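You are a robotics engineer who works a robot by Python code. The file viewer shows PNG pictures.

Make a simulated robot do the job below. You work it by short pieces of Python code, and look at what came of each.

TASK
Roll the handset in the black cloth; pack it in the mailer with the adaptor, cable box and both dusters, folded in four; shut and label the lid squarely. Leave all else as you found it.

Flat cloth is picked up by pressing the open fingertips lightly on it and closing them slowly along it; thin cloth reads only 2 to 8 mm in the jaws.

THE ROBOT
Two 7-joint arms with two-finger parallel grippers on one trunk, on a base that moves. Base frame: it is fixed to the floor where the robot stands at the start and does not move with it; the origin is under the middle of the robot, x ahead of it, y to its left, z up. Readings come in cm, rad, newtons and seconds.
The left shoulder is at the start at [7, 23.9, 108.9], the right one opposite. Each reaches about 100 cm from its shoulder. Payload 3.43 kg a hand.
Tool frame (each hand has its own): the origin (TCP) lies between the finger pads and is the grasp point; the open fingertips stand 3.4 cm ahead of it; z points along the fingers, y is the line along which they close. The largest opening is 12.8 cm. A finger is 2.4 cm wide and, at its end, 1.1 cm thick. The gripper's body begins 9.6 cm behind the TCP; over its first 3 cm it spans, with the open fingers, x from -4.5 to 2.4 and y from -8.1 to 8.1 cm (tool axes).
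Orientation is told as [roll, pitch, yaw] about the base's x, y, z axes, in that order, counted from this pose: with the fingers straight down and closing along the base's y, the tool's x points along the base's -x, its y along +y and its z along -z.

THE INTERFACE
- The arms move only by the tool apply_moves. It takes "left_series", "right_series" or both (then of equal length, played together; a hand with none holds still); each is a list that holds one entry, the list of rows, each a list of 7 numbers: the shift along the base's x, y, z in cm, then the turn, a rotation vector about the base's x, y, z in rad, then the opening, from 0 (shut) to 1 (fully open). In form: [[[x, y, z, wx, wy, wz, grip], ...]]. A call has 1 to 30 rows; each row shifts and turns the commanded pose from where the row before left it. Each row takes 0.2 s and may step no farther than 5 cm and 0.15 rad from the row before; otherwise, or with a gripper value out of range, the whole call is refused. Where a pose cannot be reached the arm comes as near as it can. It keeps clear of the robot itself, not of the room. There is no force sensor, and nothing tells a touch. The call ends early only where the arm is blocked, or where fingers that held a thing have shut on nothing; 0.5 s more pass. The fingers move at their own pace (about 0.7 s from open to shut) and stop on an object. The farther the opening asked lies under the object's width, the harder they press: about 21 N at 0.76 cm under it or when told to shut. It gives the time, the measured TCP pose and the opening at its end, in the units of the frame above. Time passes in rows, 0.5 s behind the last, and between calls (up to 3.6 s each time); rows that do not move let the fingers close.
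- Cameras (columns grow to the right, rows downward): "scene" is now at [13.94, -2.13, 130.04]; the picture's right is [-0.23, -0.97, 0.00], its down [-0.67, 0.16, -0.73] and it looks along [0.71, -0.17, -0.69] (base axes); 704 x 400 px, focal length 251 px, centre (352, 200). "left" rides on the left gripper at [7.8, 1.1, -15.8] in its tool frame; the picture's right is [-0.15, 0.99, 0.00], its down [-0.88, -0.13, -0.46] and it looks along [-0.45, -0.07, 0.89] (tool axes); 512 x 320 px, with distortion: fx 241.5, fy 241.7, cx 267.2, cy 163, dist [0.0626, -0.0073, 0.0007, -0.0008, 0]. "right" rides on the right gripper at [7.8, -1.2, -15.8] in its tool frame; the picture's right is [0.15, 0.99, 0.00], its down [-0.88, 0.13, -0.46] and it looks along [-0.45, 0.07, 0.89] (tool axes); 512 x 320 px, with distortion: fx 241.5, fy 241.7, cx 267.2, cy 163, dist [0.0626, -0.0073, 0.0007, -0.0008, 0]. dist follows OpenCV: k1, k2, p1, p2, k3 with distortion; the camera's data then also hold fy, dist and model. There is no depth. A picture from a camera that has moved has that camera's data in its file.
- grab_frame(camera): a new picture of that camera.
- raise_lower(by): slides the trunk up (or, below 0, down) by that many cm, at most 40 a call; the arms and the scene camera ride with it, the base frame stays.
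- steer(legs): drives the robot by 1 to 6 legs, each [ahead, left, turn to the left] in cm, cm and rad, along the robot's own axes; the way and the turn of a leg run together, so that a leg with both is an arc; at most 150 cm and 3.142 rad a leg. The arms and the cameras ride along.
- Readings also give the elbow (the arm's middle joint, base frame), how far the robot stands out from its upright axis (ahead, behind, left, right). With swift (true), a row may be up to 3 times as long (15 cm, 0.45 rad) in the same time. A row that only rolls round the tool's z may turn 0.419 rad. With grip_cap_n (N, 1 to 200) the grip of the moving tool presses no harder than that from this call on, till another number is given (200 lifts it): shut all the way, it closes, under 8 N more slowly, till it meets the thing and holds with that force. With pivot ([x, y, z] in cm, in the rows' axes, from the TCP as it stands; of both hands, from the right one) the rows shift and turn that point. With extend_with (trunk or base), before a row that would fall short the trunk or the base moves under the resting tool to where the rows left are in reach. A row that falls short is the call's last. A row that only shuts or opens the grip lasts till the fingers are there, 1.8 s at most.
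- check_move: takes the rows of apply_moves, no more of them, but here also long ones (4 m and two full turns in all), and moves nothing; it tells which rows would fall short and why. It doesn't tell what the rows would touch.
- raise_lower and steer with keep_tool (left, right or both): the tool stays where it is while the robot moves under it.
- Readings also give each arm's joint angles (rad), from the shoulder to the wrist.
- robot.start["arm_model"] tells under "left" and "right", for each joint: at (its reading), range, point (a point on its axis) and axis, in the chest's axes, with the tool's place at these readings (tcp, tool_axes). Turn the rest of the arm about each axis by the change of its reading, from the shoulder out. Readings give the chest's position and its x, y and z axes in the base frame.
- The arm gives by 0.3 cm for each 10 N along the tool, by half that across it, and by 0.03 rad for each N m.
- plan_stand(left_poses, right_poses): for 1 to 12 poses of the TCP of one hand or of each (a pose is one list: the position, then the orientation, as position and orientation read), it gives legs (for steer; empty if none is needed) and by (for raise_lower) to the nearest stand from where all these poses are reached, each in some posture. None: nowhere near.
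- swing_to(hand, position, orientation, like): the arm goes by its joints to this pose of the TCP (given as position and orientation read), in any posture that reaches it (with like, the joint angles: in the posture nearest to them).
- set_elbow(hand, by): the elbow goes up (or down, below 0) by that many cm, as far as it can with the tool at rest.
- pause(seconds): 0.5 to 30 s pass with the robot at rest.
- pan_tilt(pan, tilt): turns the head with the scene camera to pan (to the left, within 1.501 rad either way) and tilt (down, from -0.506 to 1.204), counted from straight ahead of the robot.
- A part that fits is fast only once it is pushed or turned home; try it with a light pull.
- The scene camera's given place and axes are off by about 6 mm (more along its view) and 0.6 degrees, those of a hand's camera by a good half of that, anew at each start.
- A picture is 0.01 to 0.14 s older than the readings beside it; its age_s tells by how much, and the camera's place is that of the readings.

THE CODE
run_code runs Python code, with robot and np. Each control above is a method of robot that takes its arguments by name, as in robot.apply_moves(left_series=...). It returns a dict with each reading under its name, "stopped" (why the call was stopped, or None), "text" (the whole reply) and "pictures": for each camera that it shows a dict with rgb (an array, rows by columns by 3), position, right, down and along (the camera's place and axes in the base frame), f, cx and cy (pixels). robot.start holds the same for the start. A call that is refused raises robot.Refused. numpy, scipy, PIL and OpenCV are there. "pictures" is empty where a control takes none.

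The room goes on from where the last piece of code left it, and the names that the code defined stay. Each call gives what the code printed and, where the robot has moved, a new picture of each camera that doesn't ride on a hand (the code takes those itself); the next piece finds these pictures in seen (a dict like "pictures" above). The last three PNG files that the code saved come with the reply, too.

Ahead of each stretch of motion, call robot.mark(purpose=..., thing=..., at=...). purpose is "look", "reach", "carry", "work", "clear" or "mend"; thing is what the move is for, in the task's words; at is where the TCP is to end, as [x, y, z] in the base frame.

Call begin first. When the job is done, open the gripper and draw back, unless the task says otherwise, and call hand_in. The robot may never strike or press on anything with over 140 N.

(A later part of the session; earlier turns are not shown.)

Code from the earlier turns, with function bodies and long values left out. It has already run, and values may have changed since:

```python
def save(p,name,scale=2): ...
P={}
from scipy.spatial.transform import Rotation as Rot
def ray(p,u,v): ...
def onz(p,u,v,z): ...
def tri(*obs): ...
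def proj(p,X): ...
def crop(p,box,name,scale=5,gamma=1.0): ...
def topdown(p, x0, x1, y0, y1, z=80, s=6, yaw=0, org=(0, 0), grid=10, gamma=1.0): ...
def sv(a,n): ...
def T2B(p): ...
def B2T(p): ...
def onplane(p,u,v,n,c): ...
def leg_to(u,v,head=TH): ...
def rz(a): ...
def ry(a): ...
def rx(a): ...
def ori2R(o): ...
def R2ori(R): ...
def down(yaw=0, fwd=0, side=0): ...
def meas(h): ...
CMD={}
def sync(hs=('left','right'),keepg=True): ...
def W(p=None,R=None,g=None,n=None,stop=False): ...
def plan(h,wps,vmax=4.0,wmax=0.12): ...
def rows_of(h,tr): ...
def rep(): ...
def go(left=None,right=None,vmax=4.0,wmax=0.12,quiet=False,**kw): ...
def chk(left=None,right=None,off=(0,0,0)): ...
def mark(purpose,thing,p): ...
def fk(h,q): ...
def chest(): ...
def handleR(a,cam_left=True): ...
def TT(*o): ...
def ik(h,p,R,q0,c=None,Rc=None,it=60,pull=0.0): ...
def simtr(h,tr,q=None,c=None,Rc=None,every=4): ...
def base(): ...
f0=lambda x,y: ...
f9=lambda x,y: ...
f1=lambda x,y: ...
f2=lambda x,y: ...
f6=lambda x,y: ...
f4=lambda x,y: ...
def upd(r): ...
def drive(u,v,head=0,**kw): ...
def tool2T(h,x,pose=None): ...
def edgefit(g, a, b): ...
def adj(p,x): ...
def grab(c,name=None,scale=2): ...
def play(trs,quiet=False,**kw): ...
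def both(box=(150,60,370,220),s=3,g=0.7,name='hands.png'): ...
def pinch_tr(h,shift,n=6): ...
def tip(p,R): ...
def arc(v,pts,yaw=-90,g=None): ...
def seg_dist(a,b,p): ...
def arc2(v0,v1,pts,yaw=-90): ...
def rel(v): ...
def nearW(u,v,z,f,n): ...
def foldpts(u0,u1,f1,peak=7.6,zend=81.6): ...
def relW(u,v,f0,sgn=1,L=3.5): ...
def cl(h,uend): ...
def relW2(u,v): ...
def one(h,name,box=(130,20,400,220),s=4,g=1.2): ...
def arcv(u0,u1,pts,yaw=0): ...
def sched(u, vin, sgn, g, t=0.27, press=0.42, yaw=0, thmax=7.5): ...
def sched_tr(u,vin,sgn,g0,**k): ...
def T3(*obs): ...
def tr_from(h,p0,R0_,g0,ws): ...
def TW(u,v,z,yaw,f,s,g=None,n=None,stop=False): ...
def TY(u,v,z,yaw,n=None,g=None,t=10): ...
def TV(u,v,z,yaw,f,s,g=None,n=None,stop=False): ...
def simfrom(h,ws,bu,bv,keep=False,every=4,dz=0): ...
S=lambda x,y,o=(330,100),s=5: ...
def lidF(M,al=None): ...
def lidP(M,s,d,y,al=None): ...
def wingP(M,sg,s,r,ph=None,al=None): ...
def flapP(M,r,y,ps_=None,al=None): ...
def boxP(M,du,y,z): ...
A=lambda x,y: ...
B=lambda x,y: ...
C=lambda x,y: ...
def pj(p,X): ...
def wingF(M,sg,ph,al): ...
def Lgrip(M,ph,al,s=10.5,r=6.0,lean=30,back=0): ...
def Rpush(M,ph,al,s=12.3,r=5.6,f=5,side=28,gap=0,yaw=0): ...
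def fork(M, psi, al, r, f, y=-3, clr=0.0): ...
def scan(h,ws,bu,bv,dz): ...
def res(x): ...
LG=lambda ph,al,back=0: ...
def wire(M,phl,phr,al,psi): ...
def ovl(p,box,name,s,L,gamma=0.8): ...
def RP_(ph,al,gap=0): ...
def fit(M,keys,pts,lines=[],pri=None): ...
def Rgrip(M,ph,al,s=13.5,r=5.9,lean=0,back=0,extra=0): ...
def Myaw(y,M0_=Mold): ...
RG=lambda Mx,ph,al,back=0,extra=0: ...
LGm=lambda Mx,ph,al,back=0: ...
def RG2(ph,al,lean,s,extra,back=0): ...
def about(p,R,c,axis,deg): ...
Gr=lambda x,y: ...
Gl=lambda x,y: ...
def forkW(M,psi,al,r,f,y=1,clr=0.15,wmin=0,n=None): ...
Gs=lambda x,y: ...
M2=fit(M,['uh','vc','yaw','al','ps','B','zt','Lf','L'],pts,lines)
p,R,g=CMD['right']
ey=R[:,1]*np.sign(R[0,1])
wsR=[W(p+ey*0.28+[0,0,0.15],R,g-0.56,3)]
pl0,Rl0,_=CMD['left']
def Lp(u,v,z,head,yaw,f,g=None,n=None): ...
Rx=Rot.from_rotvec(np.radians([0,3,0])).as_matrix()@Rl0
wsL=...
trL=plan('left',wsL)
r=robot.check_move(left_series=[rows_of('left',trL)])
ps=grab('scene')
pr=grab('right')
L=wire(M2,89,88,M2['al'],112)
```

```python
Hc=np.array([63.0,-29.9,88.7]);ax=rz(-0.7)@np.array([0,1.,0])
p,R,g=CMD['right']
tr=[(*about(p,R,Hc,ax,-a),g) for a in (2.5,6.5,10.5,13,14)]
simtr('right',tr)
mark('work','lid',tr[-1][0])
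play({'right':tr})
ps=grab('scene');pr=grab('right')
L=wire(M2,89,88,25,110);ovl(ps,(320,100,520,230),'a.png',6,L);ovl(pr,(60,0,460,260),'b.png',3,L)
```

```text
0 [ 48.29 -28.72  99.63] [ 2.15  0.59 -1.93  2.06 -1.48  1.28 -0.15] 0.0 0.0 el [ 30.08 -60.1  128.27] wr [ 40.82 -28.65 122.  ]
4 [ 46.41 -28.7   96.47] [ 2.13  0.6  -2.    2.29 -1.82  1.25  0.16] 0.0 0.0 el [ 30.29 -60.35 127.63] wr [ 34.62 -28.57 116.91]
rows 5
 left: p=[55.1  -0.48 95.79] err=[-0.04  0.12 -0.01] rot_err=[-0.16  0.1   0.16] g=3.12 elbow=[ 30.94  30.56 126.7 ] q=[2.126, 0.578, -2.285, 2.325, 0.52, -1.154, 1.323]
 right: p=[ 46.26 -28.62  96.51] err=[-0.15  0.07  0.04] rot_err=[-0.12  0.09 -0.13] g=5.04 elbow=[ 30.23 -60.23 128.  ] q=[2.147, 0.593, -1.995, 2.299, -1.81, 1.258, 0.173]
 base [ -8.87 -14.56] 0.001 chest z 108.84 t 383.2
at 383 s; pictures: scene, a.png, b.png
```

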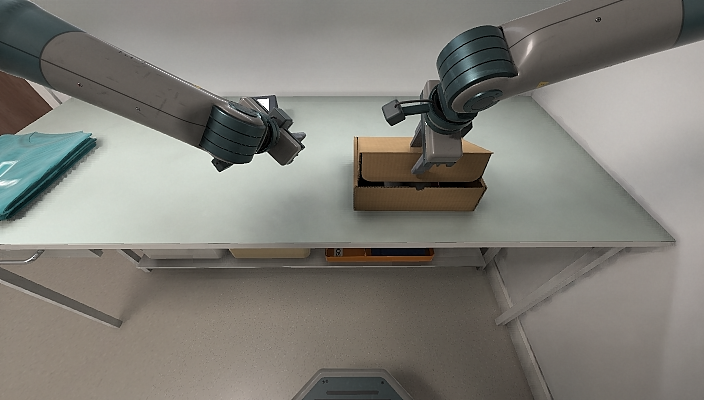

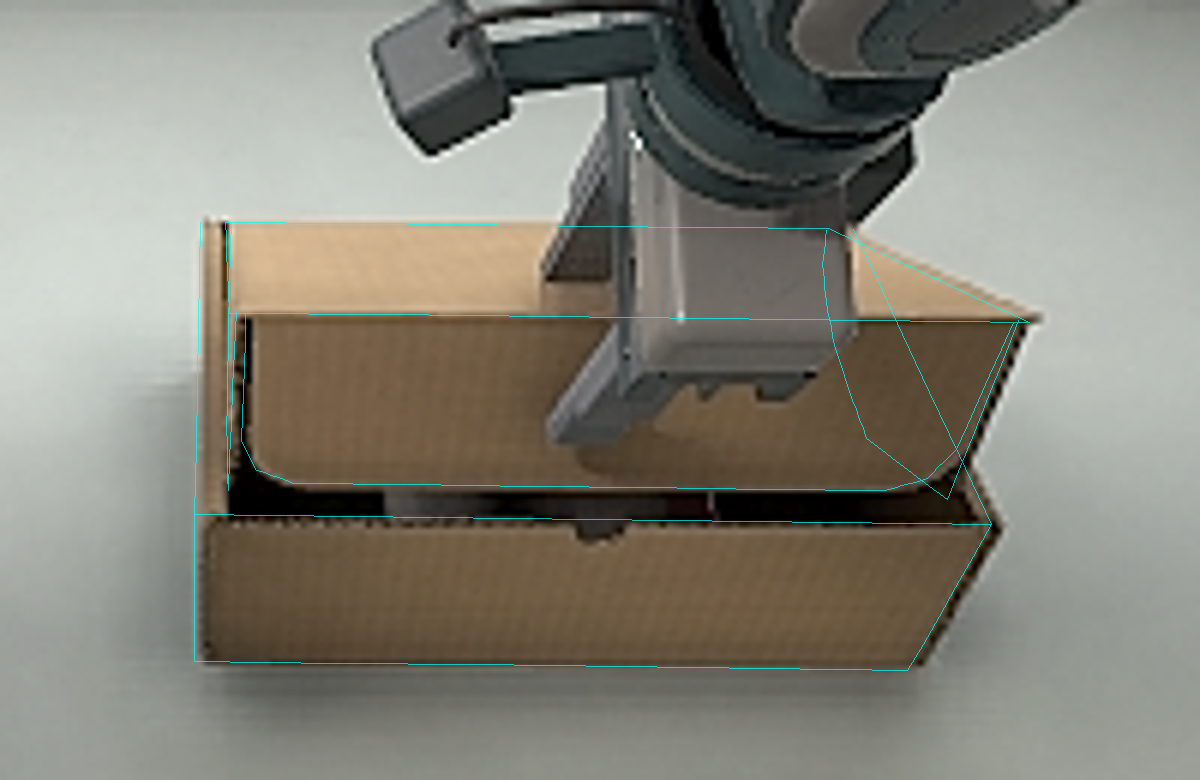

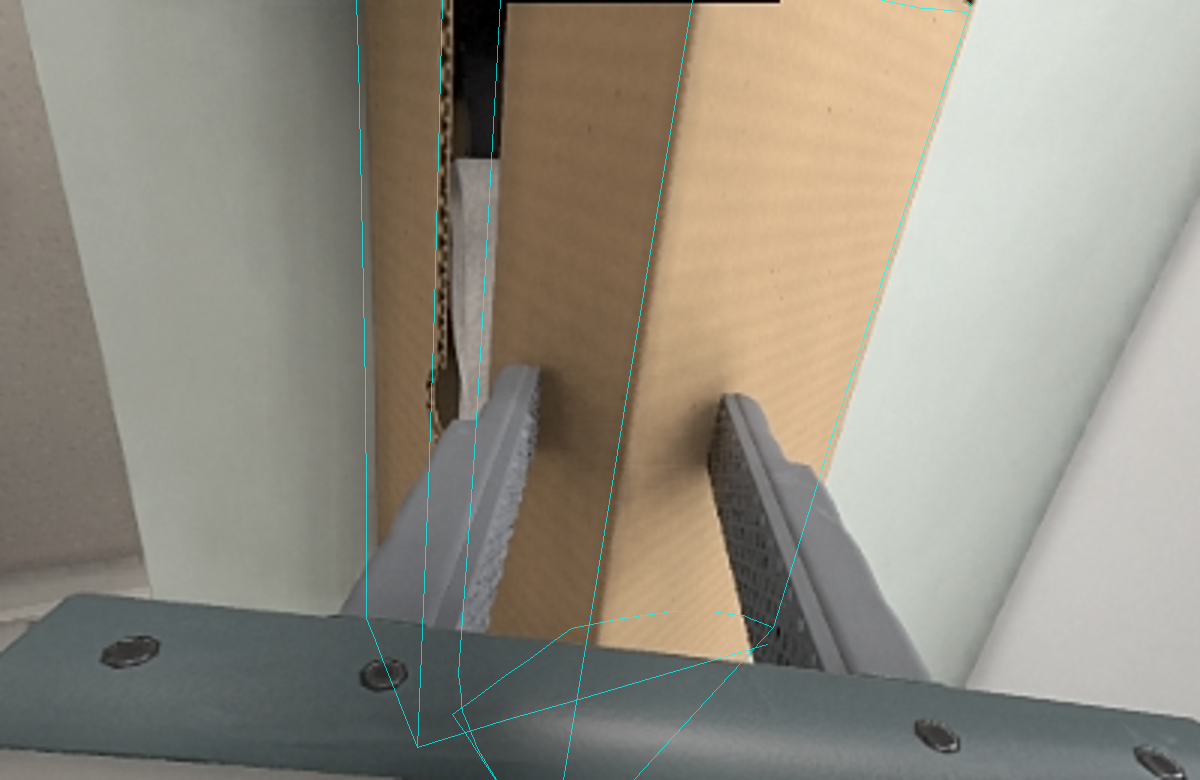

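```python
p,R,g=CMD['right'];ey=R[:,1]*np.sign(R[0,1])
rear0=p+3.4*R[:,2]+ey*g/2;f0=np.degrees(np.arctan2(R[0,2],-R[2,2]));print(rear0,f0)
def rearW(da,f,w,dz=0,n=None,stop=False):
    q,_=about(rear0,R,Hc,ax,-da);Rn=rz(-0.5)@down(-90,f,0);e=Rn[:,1]*np.sign(Rn[0,1])
    print(da,q+[0,0,dz],'front',q-e*w)
    return W(tip(q+[0,0,dz]-e*w/2,Rn),Rn,w,n,stop)
ws=[rearW(4,f0+4,g,n=2),rearW(7.5,f0+7,g,n=2,stop=True),rearW(8,27,6.3,n=2),rearW(9,18,7.5,n=2),rearW(17,10,7.5,n=3),rearW(25.6,5,7.5,n=4)]
simtr('right',plan('right',ws),every=3)
```

```text
[ 50.26 -28.73  94.77] 29.998628736180688
4 [ 49.86 -28.73  93.86] front [ 45.75 -28.69  91.09]
7.5 [ 49.57 -28.72  93.05] front [ 45.61 -28.69  90.07]
8 [ 49.54 -28.72  92.93] front [ 43.92 -28.67  90.07]
9 [ 49.46 -28.72  92.7 ] front [ 42.33 -28.66  90.38]
17 [ 49.04 -28.72  90.77] front [ 41.65 -28.65  89.47]
25.6 [ 48.89 -28.72  88.66] front [ 41.42 -28.65  88.01]
0 [ 46.18 -28.69  95.96] [ 2.13  0.6  -2.01  2.32 -1.87  1.26  0.21] 0.0 0.0 el [ 30.48 -60.24 127.43] wr [ 33.76 -28.58 116.01]
3 [ 45.55 -28.69  94.27] [ 2.09  0.58 -2.04  2.4  -2.05  1.31  0.35] 0.0 0.0 el [ 31.46 -59.73 126.25] wr [ 31.36 -28.56 113.12]
6 [ 44.99 -28.68  94.68] [ 2.13  0.59 -2.01  2.25 -1.68  1.22  0.08] 0.0 0.0 el [ 30.58 -60.18 127.32] wr [ 36.1  -28.61 116.54]
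9 [ 44.77 -28.68  94.  ] [ 2.1   0.59 -2.    2.13 -1.47  1.23 -0.09] 0.0 0.0 el [ 31.18 -59.93 126.54] wr [ 39.84 -28.64 117.07]
12 [ 44.8  -28.68  92.44] [ 2.06  0.58 -2.    2.07 -1.39  1.24 -0.17] 0.0 0.0 el [ 32.04 -59.57 125.28] wr [ 42.01 -28.66 115.87]
14 [ 44.85 -28.68  91.72] [ 2.04  0.57 -2.    2.05 -1.37  1.24 -0.19] 0.0 0.0 el [ 32.41 -59.42 124.71] wr [ 42.81 -28.67 115.22]
at 383 s; pictures: none, as the robot has not moved
```

```python
mark('work','lid',ws[-1]['p'])
go(right=ws)
ps=grab('scene');pr=grab('right','right');pl=grab('left','left')
L=wire(M2,89,88,0,90);ovl(ps,(320,100,520,230),'a.png',6,L[2:3]+L[4:])
```

```text
rows 15
 left: p=[55.11 -0.47 95.78] err=[-0.04  0.13 -0.02] rot_err=[-0.16  0.1   0.16] g=3.12 elbow=[ 30.94  30.56 126.7 ] q=[2.126, 0.578, -2.285, 2.327, 0.518, -1.154, 1.323]
 right: p=[ 44.79 -28.59  91.84] err=[-0.06  0.09  0.12] rot_err=[-0.   -0.1  -0.03] g=7.5 elbow=[ 32.34 -59.6  124.8 ] q=[2.044, 0.576, -1.991, 2.061, -1.377, 1.248, -0.175]
 base [ -8.88 -14.55] 0.001 chest z 108.87 t 386.7
at 387 s; pictures: scene, right.png, left.png, a.png
```

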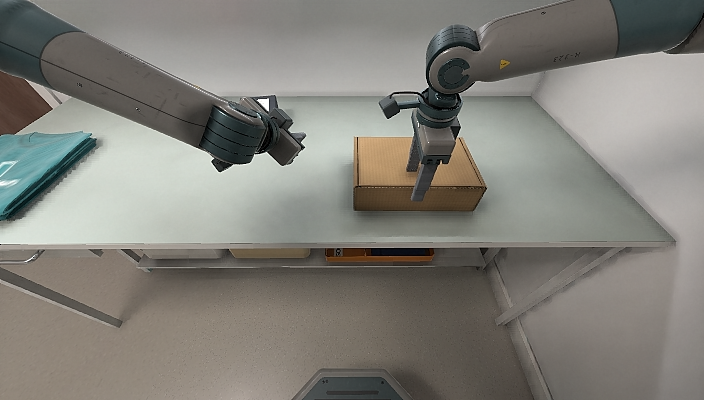

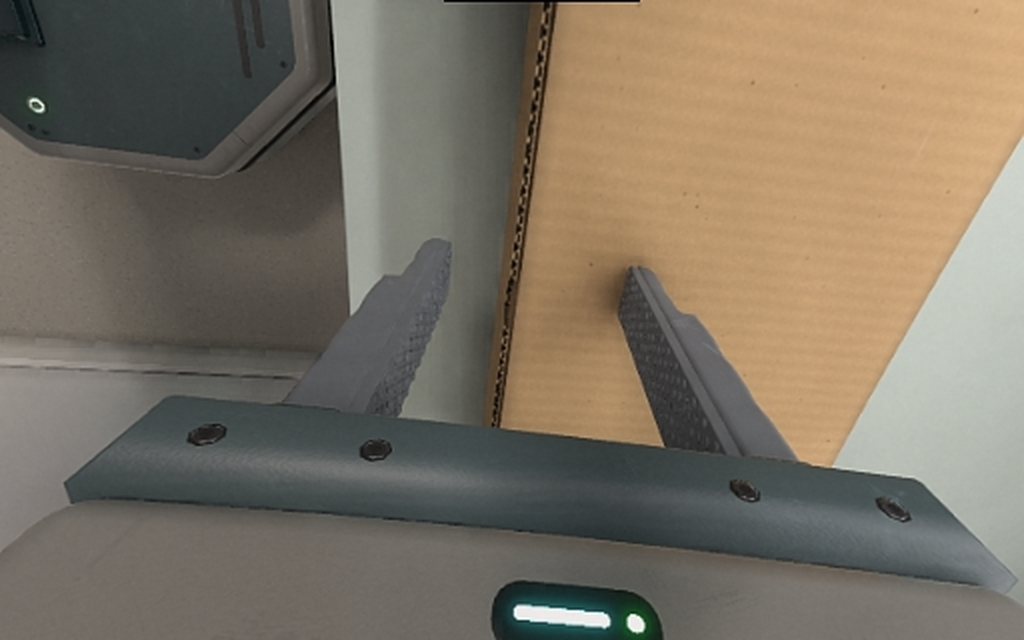

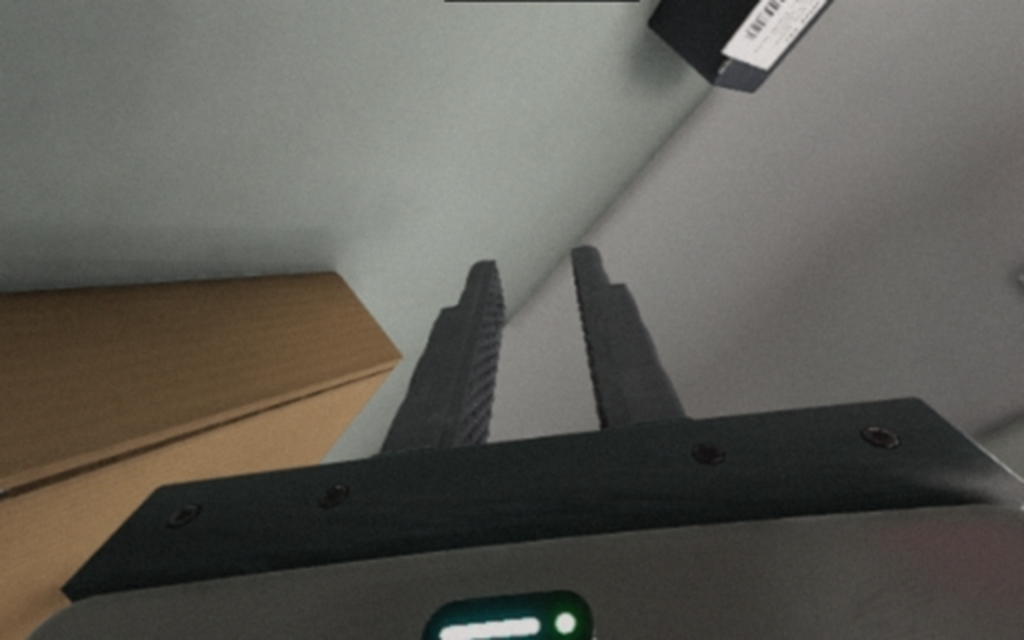

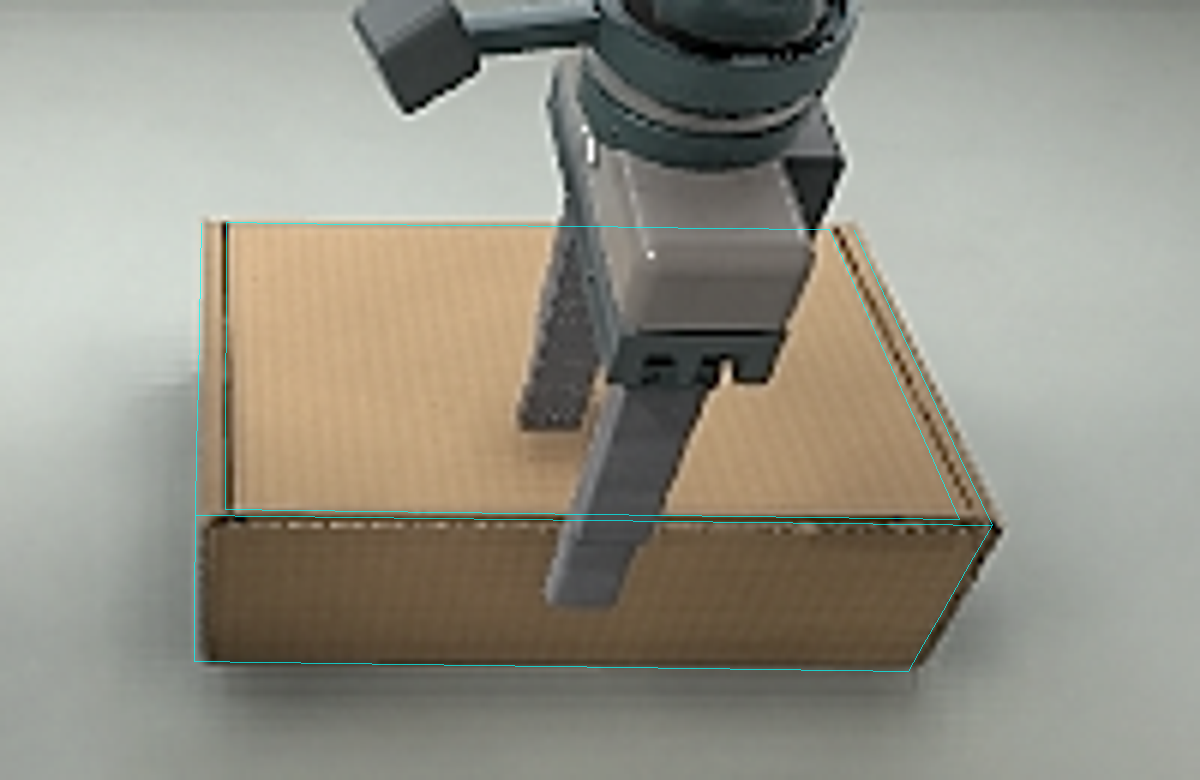

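```python
p,R,g=CMD['right']
mark('work','lid',p+[0,0,-0.45])
go(right=[W(p+[0,0,-0.45],R,None,2)])
pl=grab('left');crop(pl,(0,130,210,290),'a.png',5,0.8)
pr=grab('right');crop(pr,(220,0,340,220),'b.png',4,1.0)
crop(P['w_l'],(390,70,512,190),'c.png',8,0.8)
```

```text
rows 2
 left: p=[55.11 -0.46 95.78] err=[-0.03  0.14 -0.02] rot_err=[-0.16  0.1   0.16] g=3.12 elbow=[ 30.94  30.56 126.7 ] q=[2.126, 0.578, -2.285, 2.327, 0.518, -1.154, 1.323]
 right: p=[ 44.79 -28.59  91.42] err=[-0.06  0.09  0.15] rot_err=[-0.   -0.1  -0.03] g=7.5 elbow=[ 32.47 -59.55 124.6 ] q=[2.037, 0.576, -1.995, 2.063, -1.388, 1.244, -0.169]
 base [ -8.87 -14.56] 0.001 chest z 108.88 t 387.4
at 387 s; pictures: scene, a.png, b.png, c.png
```

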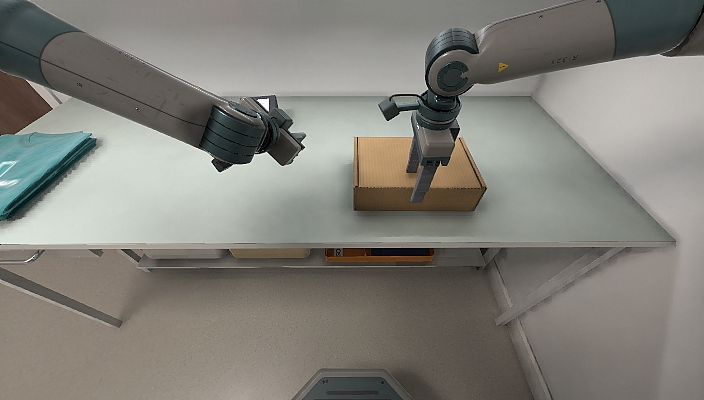

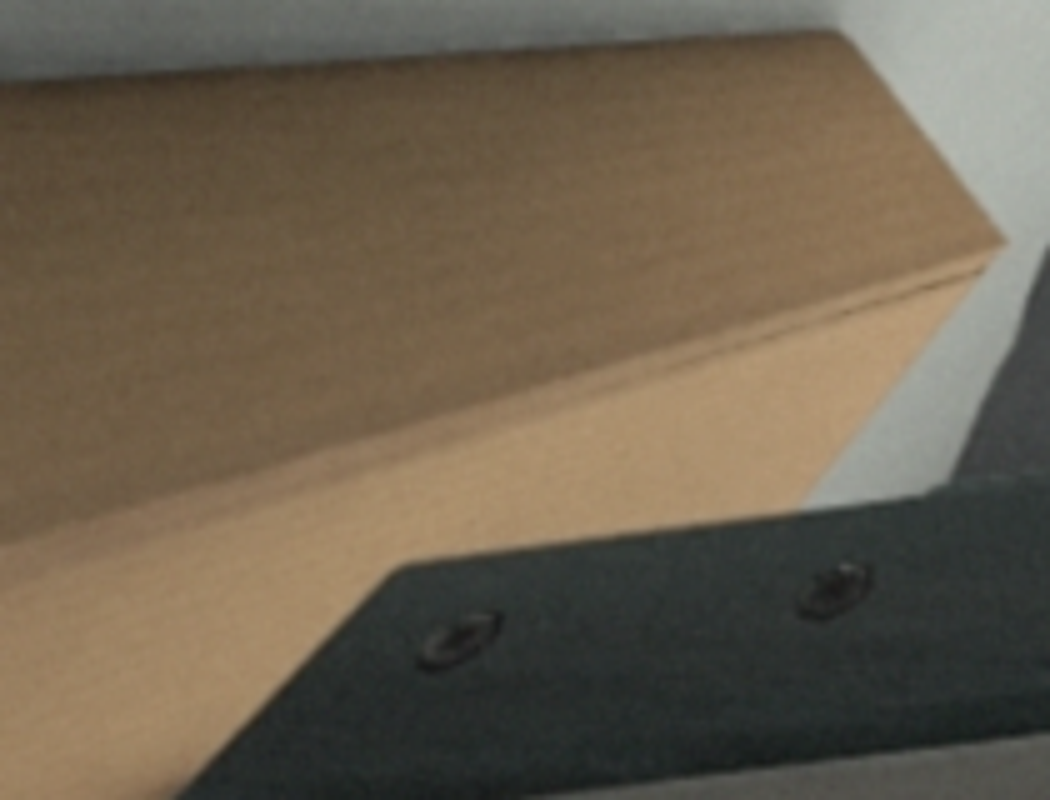

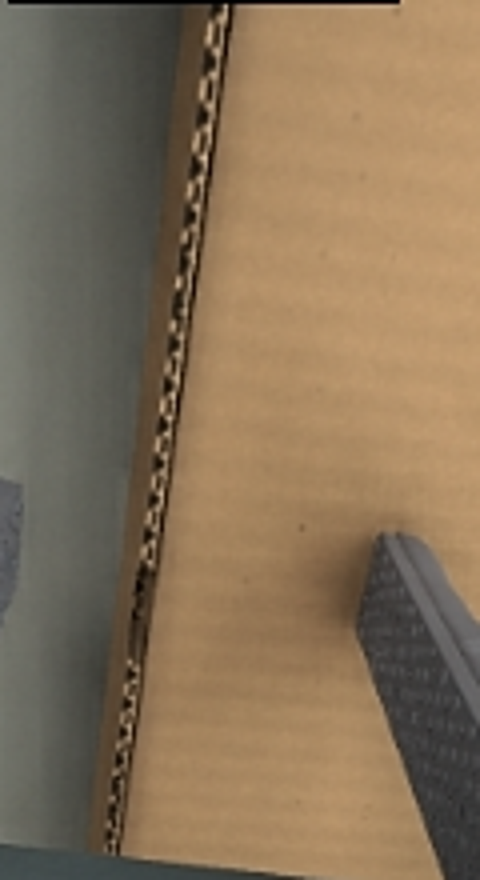

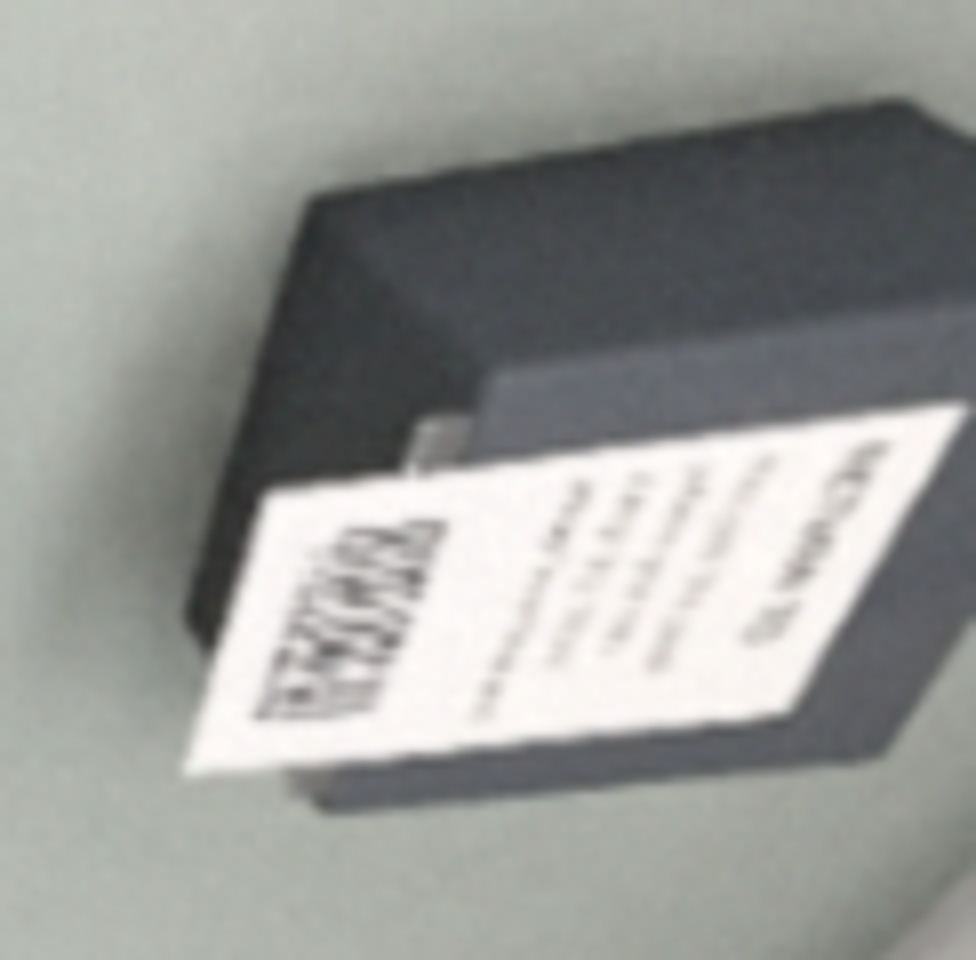

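```python
crop(P['w_s2'],(235,100,295,160),'a.png',12,1.0)
crop(P['g_s'],(228,85,288,145),'b.png',12,1.0)
crop(pl,(310,0,430,60),'c.png',8,0.9)
```

```text
at 387 s; pictures: a.png, b.png, c.png
```

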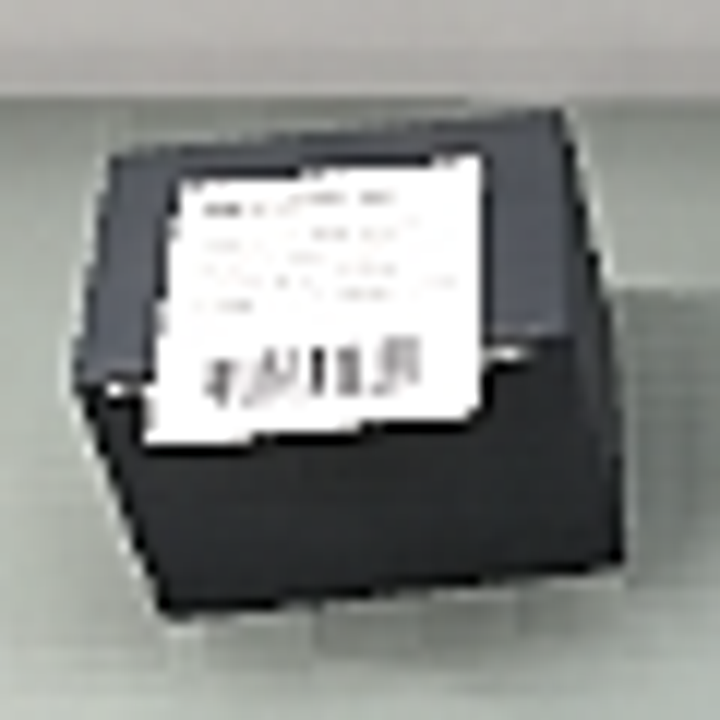

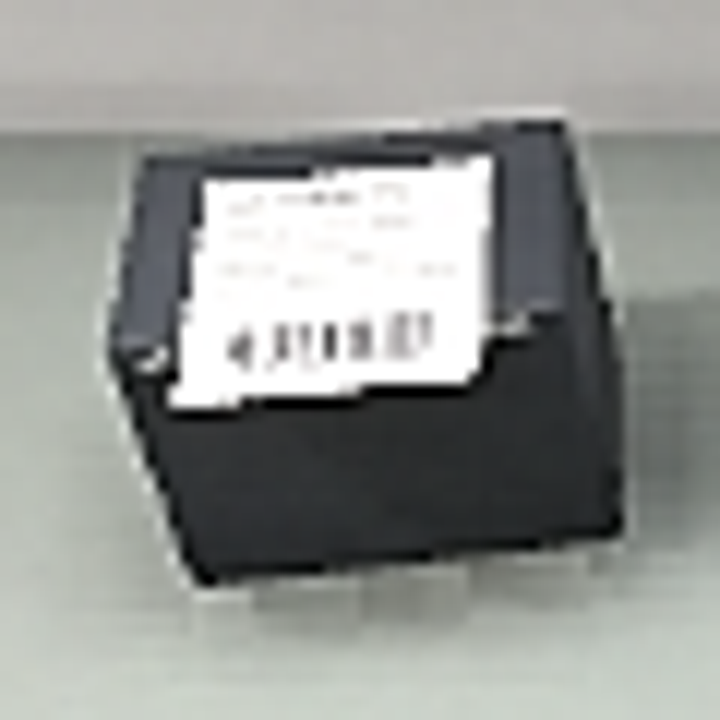

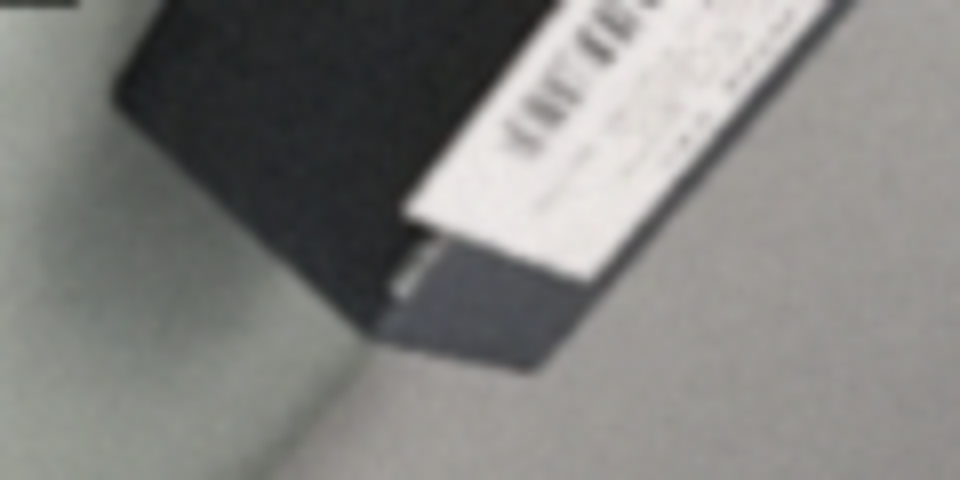

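```python
WL=lambda x,y:(P['w_l'],390+x/8,70+y/8);WS=lambda x,y:(P['w_s2'],235+x/12,100+y/12);GS=lambda x,y:(P['g_s'],228+x/12,85+y/12);NL=lambda x,y:(pl,310+x/8,y/8)
NLc=TT(WL(266,493),WS(143,445),GS(168,408));NRc=TT(WL(186,776),WS(478,414),GS(480,380),NL(402,212))
FLc=TT(WL(968,402),WS(182,181),GS(205,180));FRc=TT(WL(790,712),WS(482,156),GS(492,156),NL(590,281))
for c in (NLc,NRc,FLc,FRc): print(c)
print('top FL',TT(WL(485,375),WS(75,380),GS(110,348)),'top FR',TT(WL(320,815),WS(572,332),GS(565,305),NL(372,337)))
print('lip',TT(WL(422,420),WS(105,395)),TT(WL(290,785),NL(392,292)))
a=(FLc[0]+FRc[0]-NLc[0]-NRc[0])/2;print(a,np.degrees(np.arctan2(a[1],a[0])),np.linalg.norm(NLc[0]-NRc[0]),(NLc[0]+NRc[0])/2)
```

```text
(array([74.5 , 18.79, 87.42]), array([0.11, 0.  , 0.11]))
(array([76.11, 11.24, 87.4 ]), array([0.22, 0.15, 0.22, 0.17]))
(array([85.99, 21.  , 87.55]), array([0.04, 0.06, 0.04]))
(array([87.53, 13.49, 87.58]), array([0.03, 0.11, 0.17, 0.22]))
top FL (array([77.48, 21.29, 87.25]), array([0.01, 0.04, 0.05])) top FR (array([79.88,  9.85, 87.24]), array([0.06, 0.18, 0.08, 0.21]))
lip (array([76.76, 20.36, 87.31]), array([0.03, 0.03])) (array([78.89, 10.67, 87.35]), array([0.12, 0.12]))
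[11.45  2.23  0.15] 11.018400131781288 7.713380807030128 [75.31 15.02 87.41]
at 387 s; pictures: none, as the robot has not moved
```

```python
LB=11.0;axl=np.array([np.cos(np.radians(LB)),np.sin(np.radians(LB)),0]);Nc=np.array([75.31,15.02,87.42])
RLb=rz(LB)@down(-90,81,0)
pre=tip(Nc-3.0*axl,RLb)
wsL=[Lp(65,9,91,5,-72,73,2.6),W(pre,RLb,2.4)]
p,R,g=CMD['right']
wsR=[W(p+[0,0,3],R,None,3),TW(53.7,-34.5,97,-90,0,22,0,6)]
trL=plan('left',wsL);simtr('left',trL)
mark('reach','label',pre)
play({'left':trL,'right':plan('right',wsR)})
ps=grab('scene');pr=grab('right','right');pl=grab('left','left')
crop(ps,(320,100,520,230),'a.png',6,0.9)
```

```text
0 [55.79  0.38 95.43] [ 2.11  0.57 -2.31  2.3   0.48 -1.17  1.29] 0.0 0.0 el [ 31.37  30.38 126.25] wr [ 35.63   2.56 107.51]
4 [60.37  7.16 92.79] [ 1.95  0.64 -2.34  2.21  0.21 -1.35  0.97] 0.0 0.0 el [ 32.25  32.97 120.09] wr [ 38.24   5.8  100.87]
8 [67.88 13.06 88.61] [ 1.76  0.65 -2.33  1.93 -0.02 -1.35  0.68] 0.0 0.0 el [ 33.63  33.15 113.48] wr [45.03  8.92 92.84]
9 [69.07 13.81 87.95] [ 1.73  0.64 -2.32  1.88 -0.05 -1.34  0.64] 0.0 0.0 el [ 33.85  32.99 112.46] wr [46.19  9.37 91.65]
rows 10
 left: p=[69.02 13.93 87.9 ] err=[-0.05  0.12 -0.05] rot_err=[ 0.   -0.02 -0.13] g=2.52 elbow=[ 32.21  35.35 109.1 ] q=[1.63, 0.719, -2.147, 1.897, -0.096, -1.339, 0.504]
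 right: p=[ 53.7  -35.72 100.13] err=[-0.    0.05 -0.02] rot_err=[0.   0.   0.16] g=0.0 elbow=[ 28.13 -67.26 120.7 ] q=[1.972, 0.799, -1.819, 1.66, -1.028, 1.311, -0.777]
 base [ -8.88 -14.55] 0.001 chest z 108.8 t 390.0
at 390 s; pictures: scene, right.png, left.png, a.png
```

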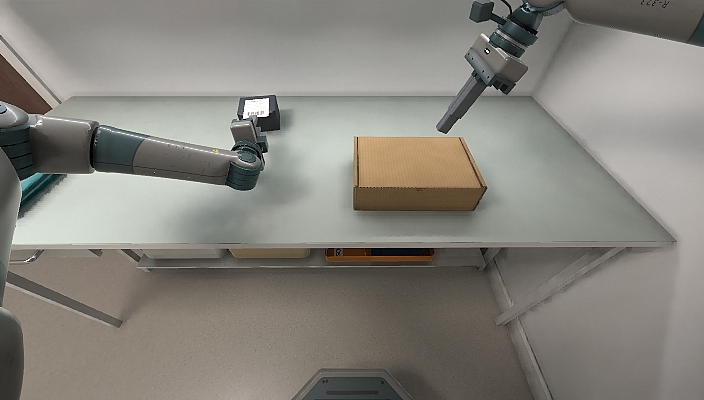

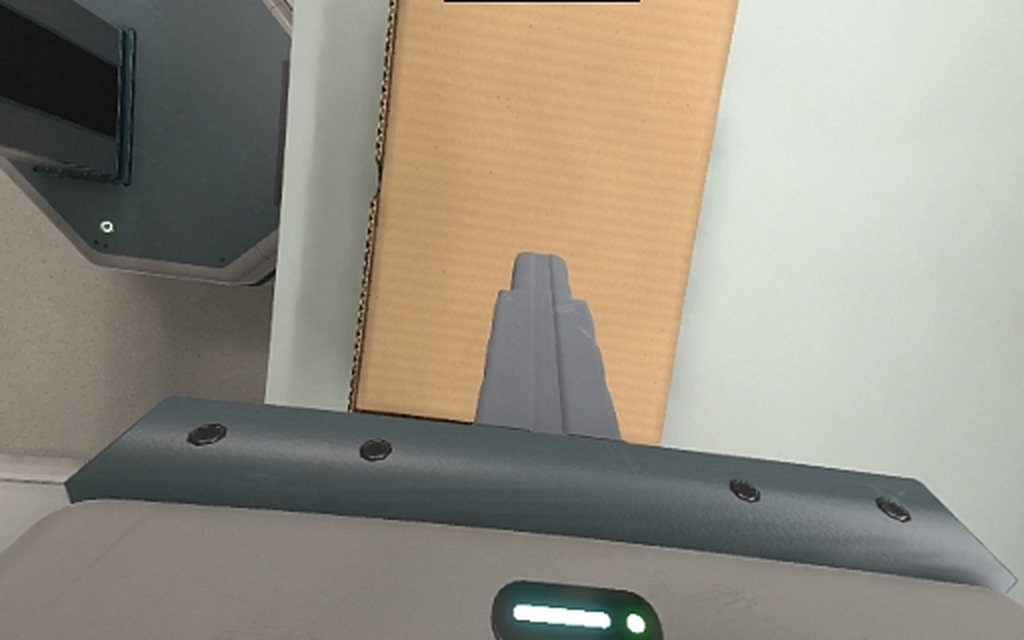

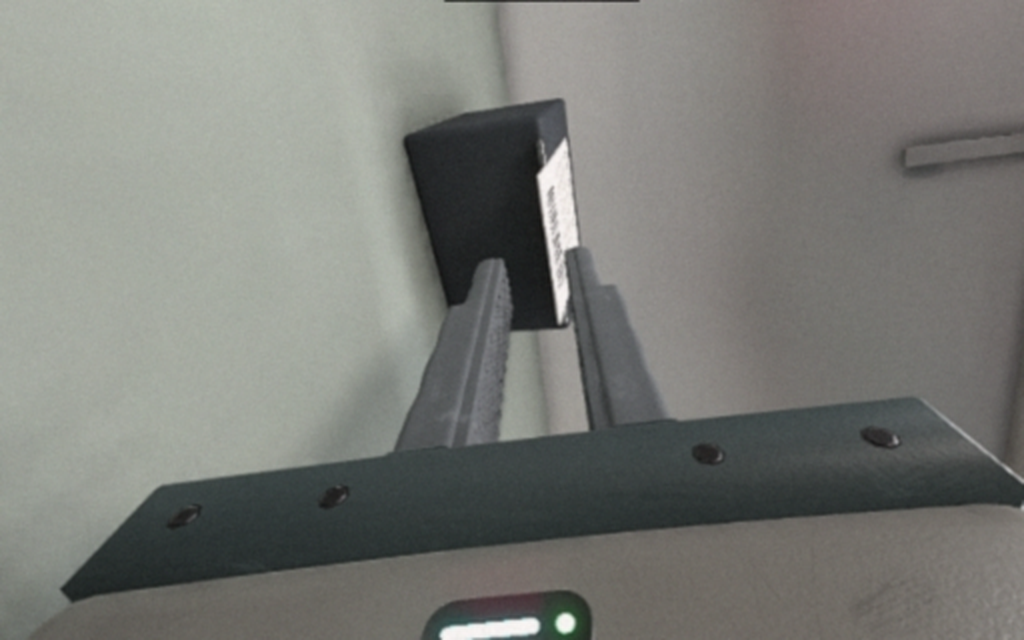

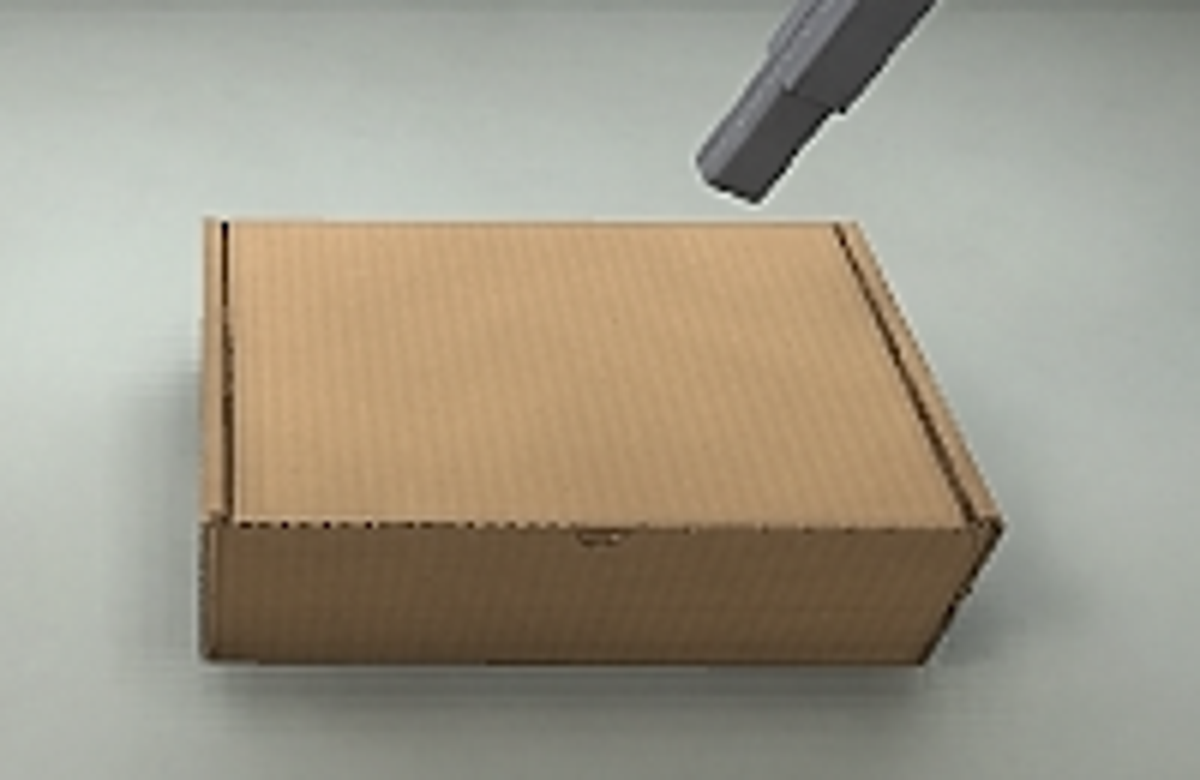

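```python
cs=[NLc[0],NRc[0],FRc[0],FLc[0],NLc[0]]
ovl(pl,(190,30,330,190),'a.png',6,[cs],0.9)
print(TT((pl,269,87.5),WL(266,493),GS(168,408)),TT((pl,280,162),WL(186,776),GS(480,380)))
P['lid_r']=pr
```

```text
(array([74.43, 18.78, 87.55]), array([0.12, 0.08, 0.18])) (array([76.1 , 11.23, 87.51]), array([0.18, 0.15, 0.3 ]))
at 390 s; pictures: a.png
```

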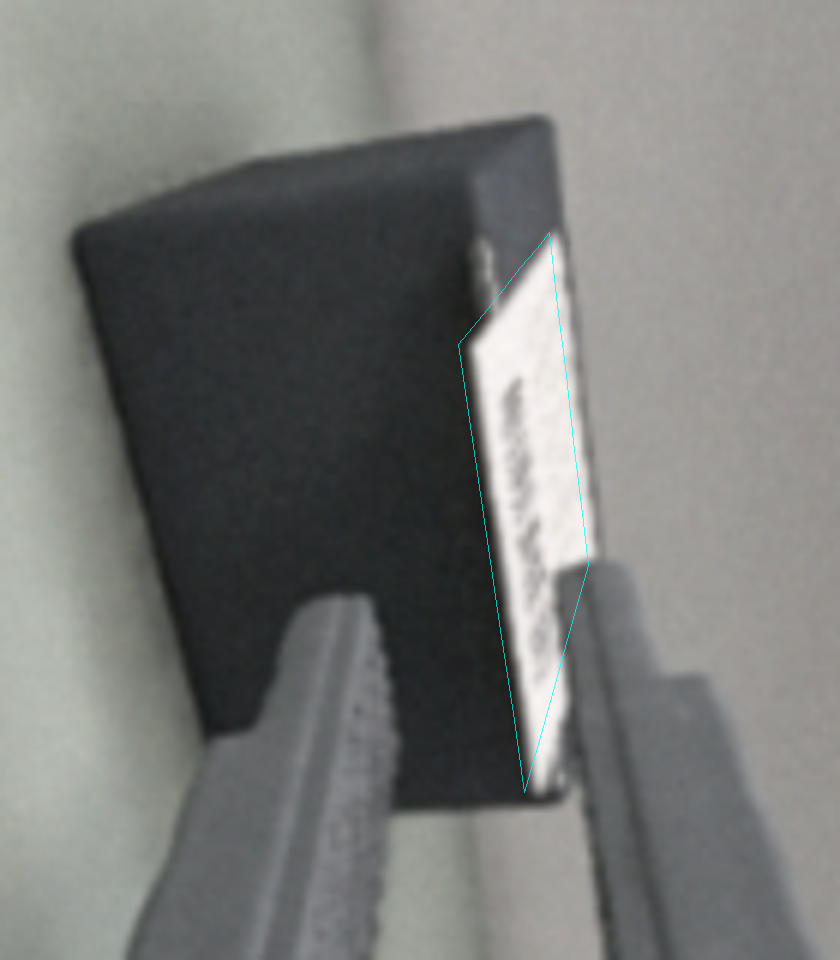

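```python
RLb=rz(LB)@down(-90,82,0)
gp=tip(Nc+1.9*axl+[0,-0.1,0.33],RLb)
mark('reach','label',gp)
go(left=[W(gp,RLb,2.2,4,stop=True),W(None,None,0,4),W(None,None,0,2)])
pl=grab('left');crop(pl,(190,30,350,210),'a.png',5,0.9)
mark('work','label',gp-4*axl+[0,0,1.5])
go(left=[W(gp-4*axl+[0,0,1.5],RLb,None,5)])
pl=grab('left');crop(pl,(190,30,350,210),'b.png',5,0.9)
ps=grab('scene');crop(ps,(215,80,305,170),'c.png',9,1.0)
```

```text
rows 10
 left: p=[73.83 14.72 88.22] err=[-0.04  0.08 -0.  ] rot_err=[-0.04 -0.41 -0.01] g=0.02 elbow=[ 33.33  33.9  108.8 ] q=[1.618, 0.677, -2.131, 1.73, -0.105, -1.225, 0.522]
 right: p=[ 53.7  -35.72 100.14] err=[-0.    0.05 -0.01] rot_err=[0.   0.   0.16] g=0.0 elbow=[ 28.26 -67.21 120.7 ] q=[1.972, 0.799, -1.819, 1.66, -1.03, 1.311, -0.777]
 base [ -8.88 -14.55] 0.001 chest z 108.84 t 392.9
rows 5
 left: p=[69.91 13.96 89.64] err=[-0.03  0.08 -0.08] rot_err=[-0.2  -0.15 -0.01] g=0.02 elbow=[ 32.35  35.18 109.9 ] q=[1.653, 0.716, -2.142, 1.883, -0.089, -1.328, 0.499]
 right: p=[ 53.69 -35.69 100.16] err=[-0.01  0.08  0.01] rot_err=[0.   0.   0.16] g=0.0 elbow=[ 28.17 -67.17 120.7 ] q=[1.972, 0.799, -1.819, 1.66, -1.028, 1.311, -0.777]
 base [ -8.88 -14.55] 0.001 chest z 108.81 t 394.3
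at 394 s; pictures: scene, a.png, b.png, c.png
```

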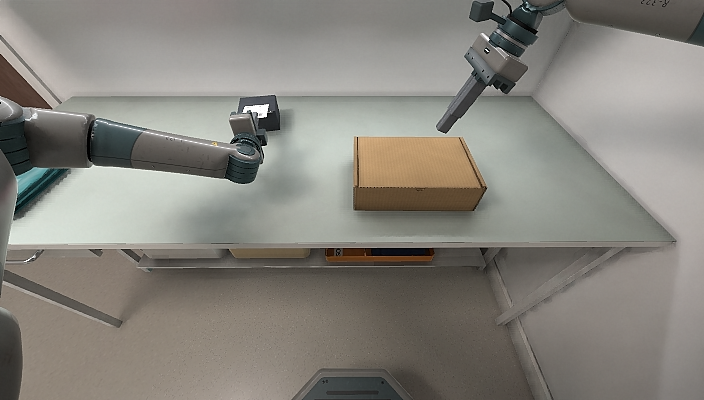

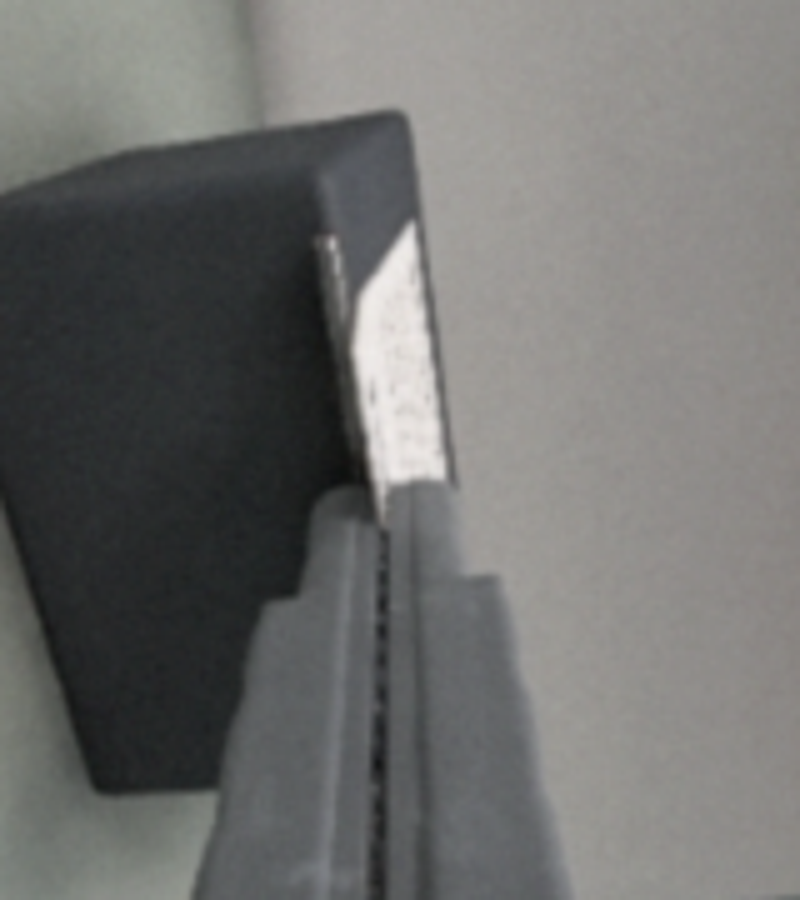

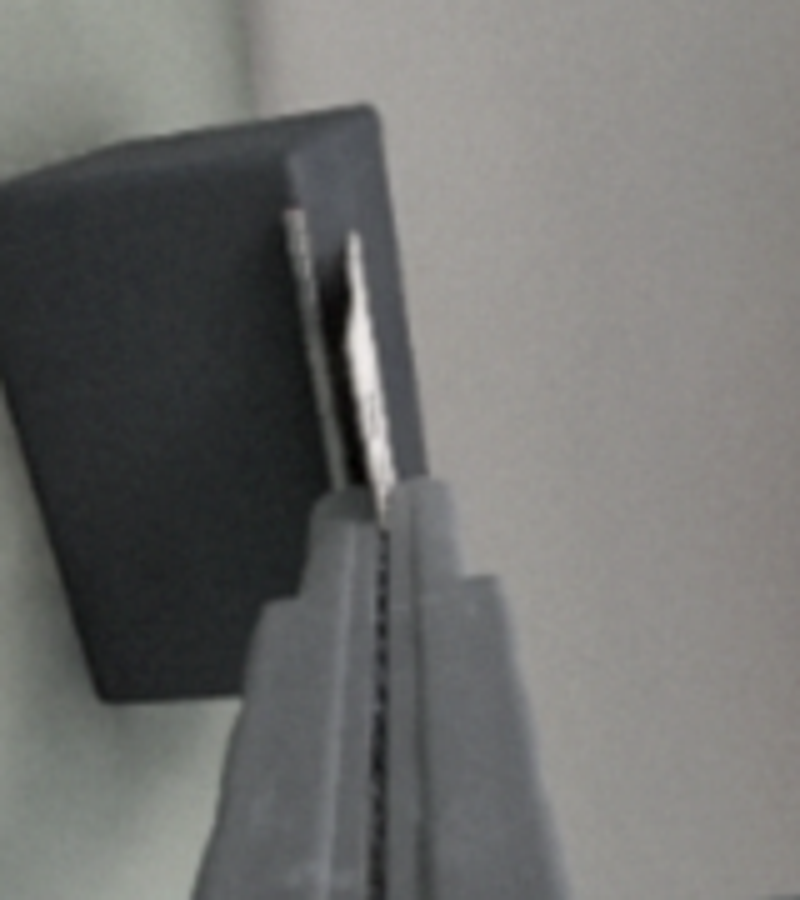

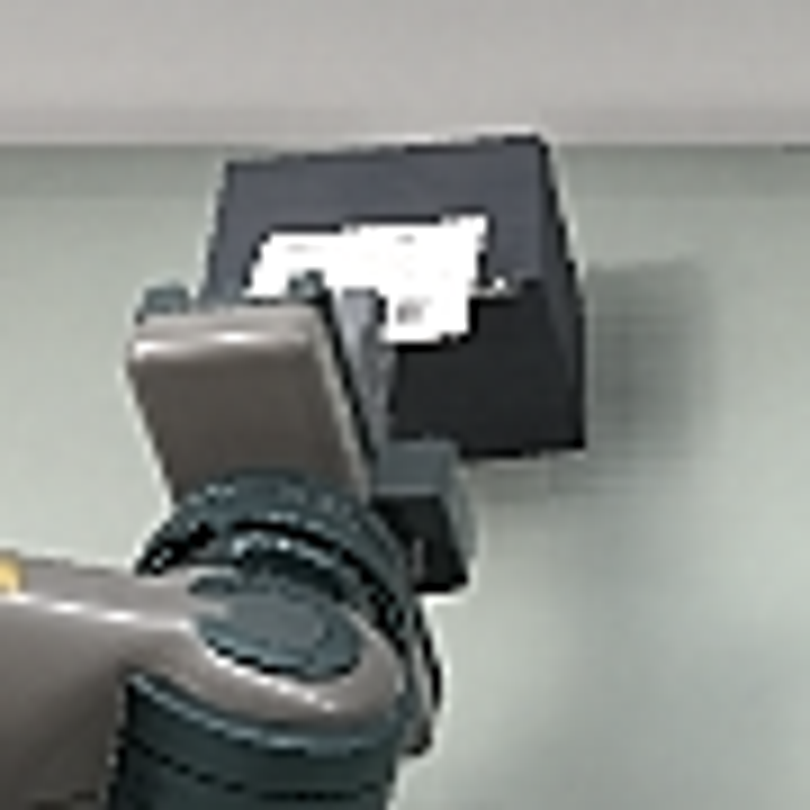

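```python
ws=[Lp(68,12.5,92.5,4,-90,82),Lp(60.5,1,95,-35,-90,82),Lp(55,-15,96,-75,-90,81),Lp(53.8,-26,95.3,-90.3,-90,80)]
tr=plan('left',ws);simtr('left',tr,every=3)
mark('carry','label',ws[-1]['p'])
play({'left':tr})
ps=grab('scene');pr=grab('right','right');pl=grab('left','left')
crop(ps,(320,90,520,230),'a.png',6,1.0)
```

```text
0 [68.51 13.51 90.65] [ 1.67  0.73 -2.15  1.93 -0.09 -1.33  0.48] 0.0 0.0 el [ 31.89  35.92 110.43] wr [45.45  9.7  93.95]
3 [63.38 11.42 93.51] [ 1.74  0.84 -2.17  2.13 -0.15 -1.27  0.44] 0.0 0.0 el [ 28.81  39.23 112.26] wr [40.01 11.32 96.8 ]
6 [60.15  7.67 94.7 ] [ 1.79  0.93 -2.2   2.2  -0.31 -0.98  0.44] 0.0 0.0 el [ 25.61  42.1  112.91] wr [37.74 14.28 98.  ]
9 [57.74  2.93 95.47] [ 1.79  0.99 -2.17  2.17 -0.51 -0.61  0.52] 0.0 0.0 el [ 23.9   43.49 112.55] wr [38.6  16.34 98.77]
12 [55.75 -2.68 96.1 ] [ 1.65  0.98 -1.96  2.08 -0.78 -0.23  0.71] 0.0 0.0 el [ 24.5   43.22 109.76] wr [41.69 15.95 99.57]
15 [54.34 -9.38 96.5 ] [ 1.28  0.88 -1.41  1.95 -0.95  0.24  0.73] 0.0 0.0 el [ 26.92  40.16 100.64] wr [ 46.43  12.55 100.15]
18 [ 53.92 -17.99  96.24] [ 1.22  0.65 -1.28  1.76 -0.86  0.5   0.58] 0.0 0.0 el [32.28 32.72 97.15] wr [ 51.63   5.16 100.18]
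20 [ 53.82 -22.65  95.89] [ 1.22  0.53 -1.27  1.65 -0.83  0.6   0.52] 0.0 0.0 el [34.74 28.18 96.34] wr [ 53.95   0.59 100.  ]
rows 21
 left: p=[ 53.74 -22.59  95.84] err=[-0.07  0.06 -0.05] rot_err=[-0.33  0.12 -0.01] g=0.02 elbow=[34.81 28.93 98.3 ] q=[1.271, 0.552, -1.356, 1.672, -0.714, 0.55, 0.44]
 right: p=[ 53.69 -35.74 100.15] err=[-0.01  0.03 -0.  ] rot_err=[0.   0.   0.16] g=0.0 elbow=[ 28.22 -67.3  120.7 ] q=[1.972, 0.799, -1.819, 1.662, -1.03, 1.309, -0.775]
 base [ -8.88 -14.55] 0.001 chest z 108.88 t 399.1
at 399 s; pictures: scene, right.png, left.png, a.png
```

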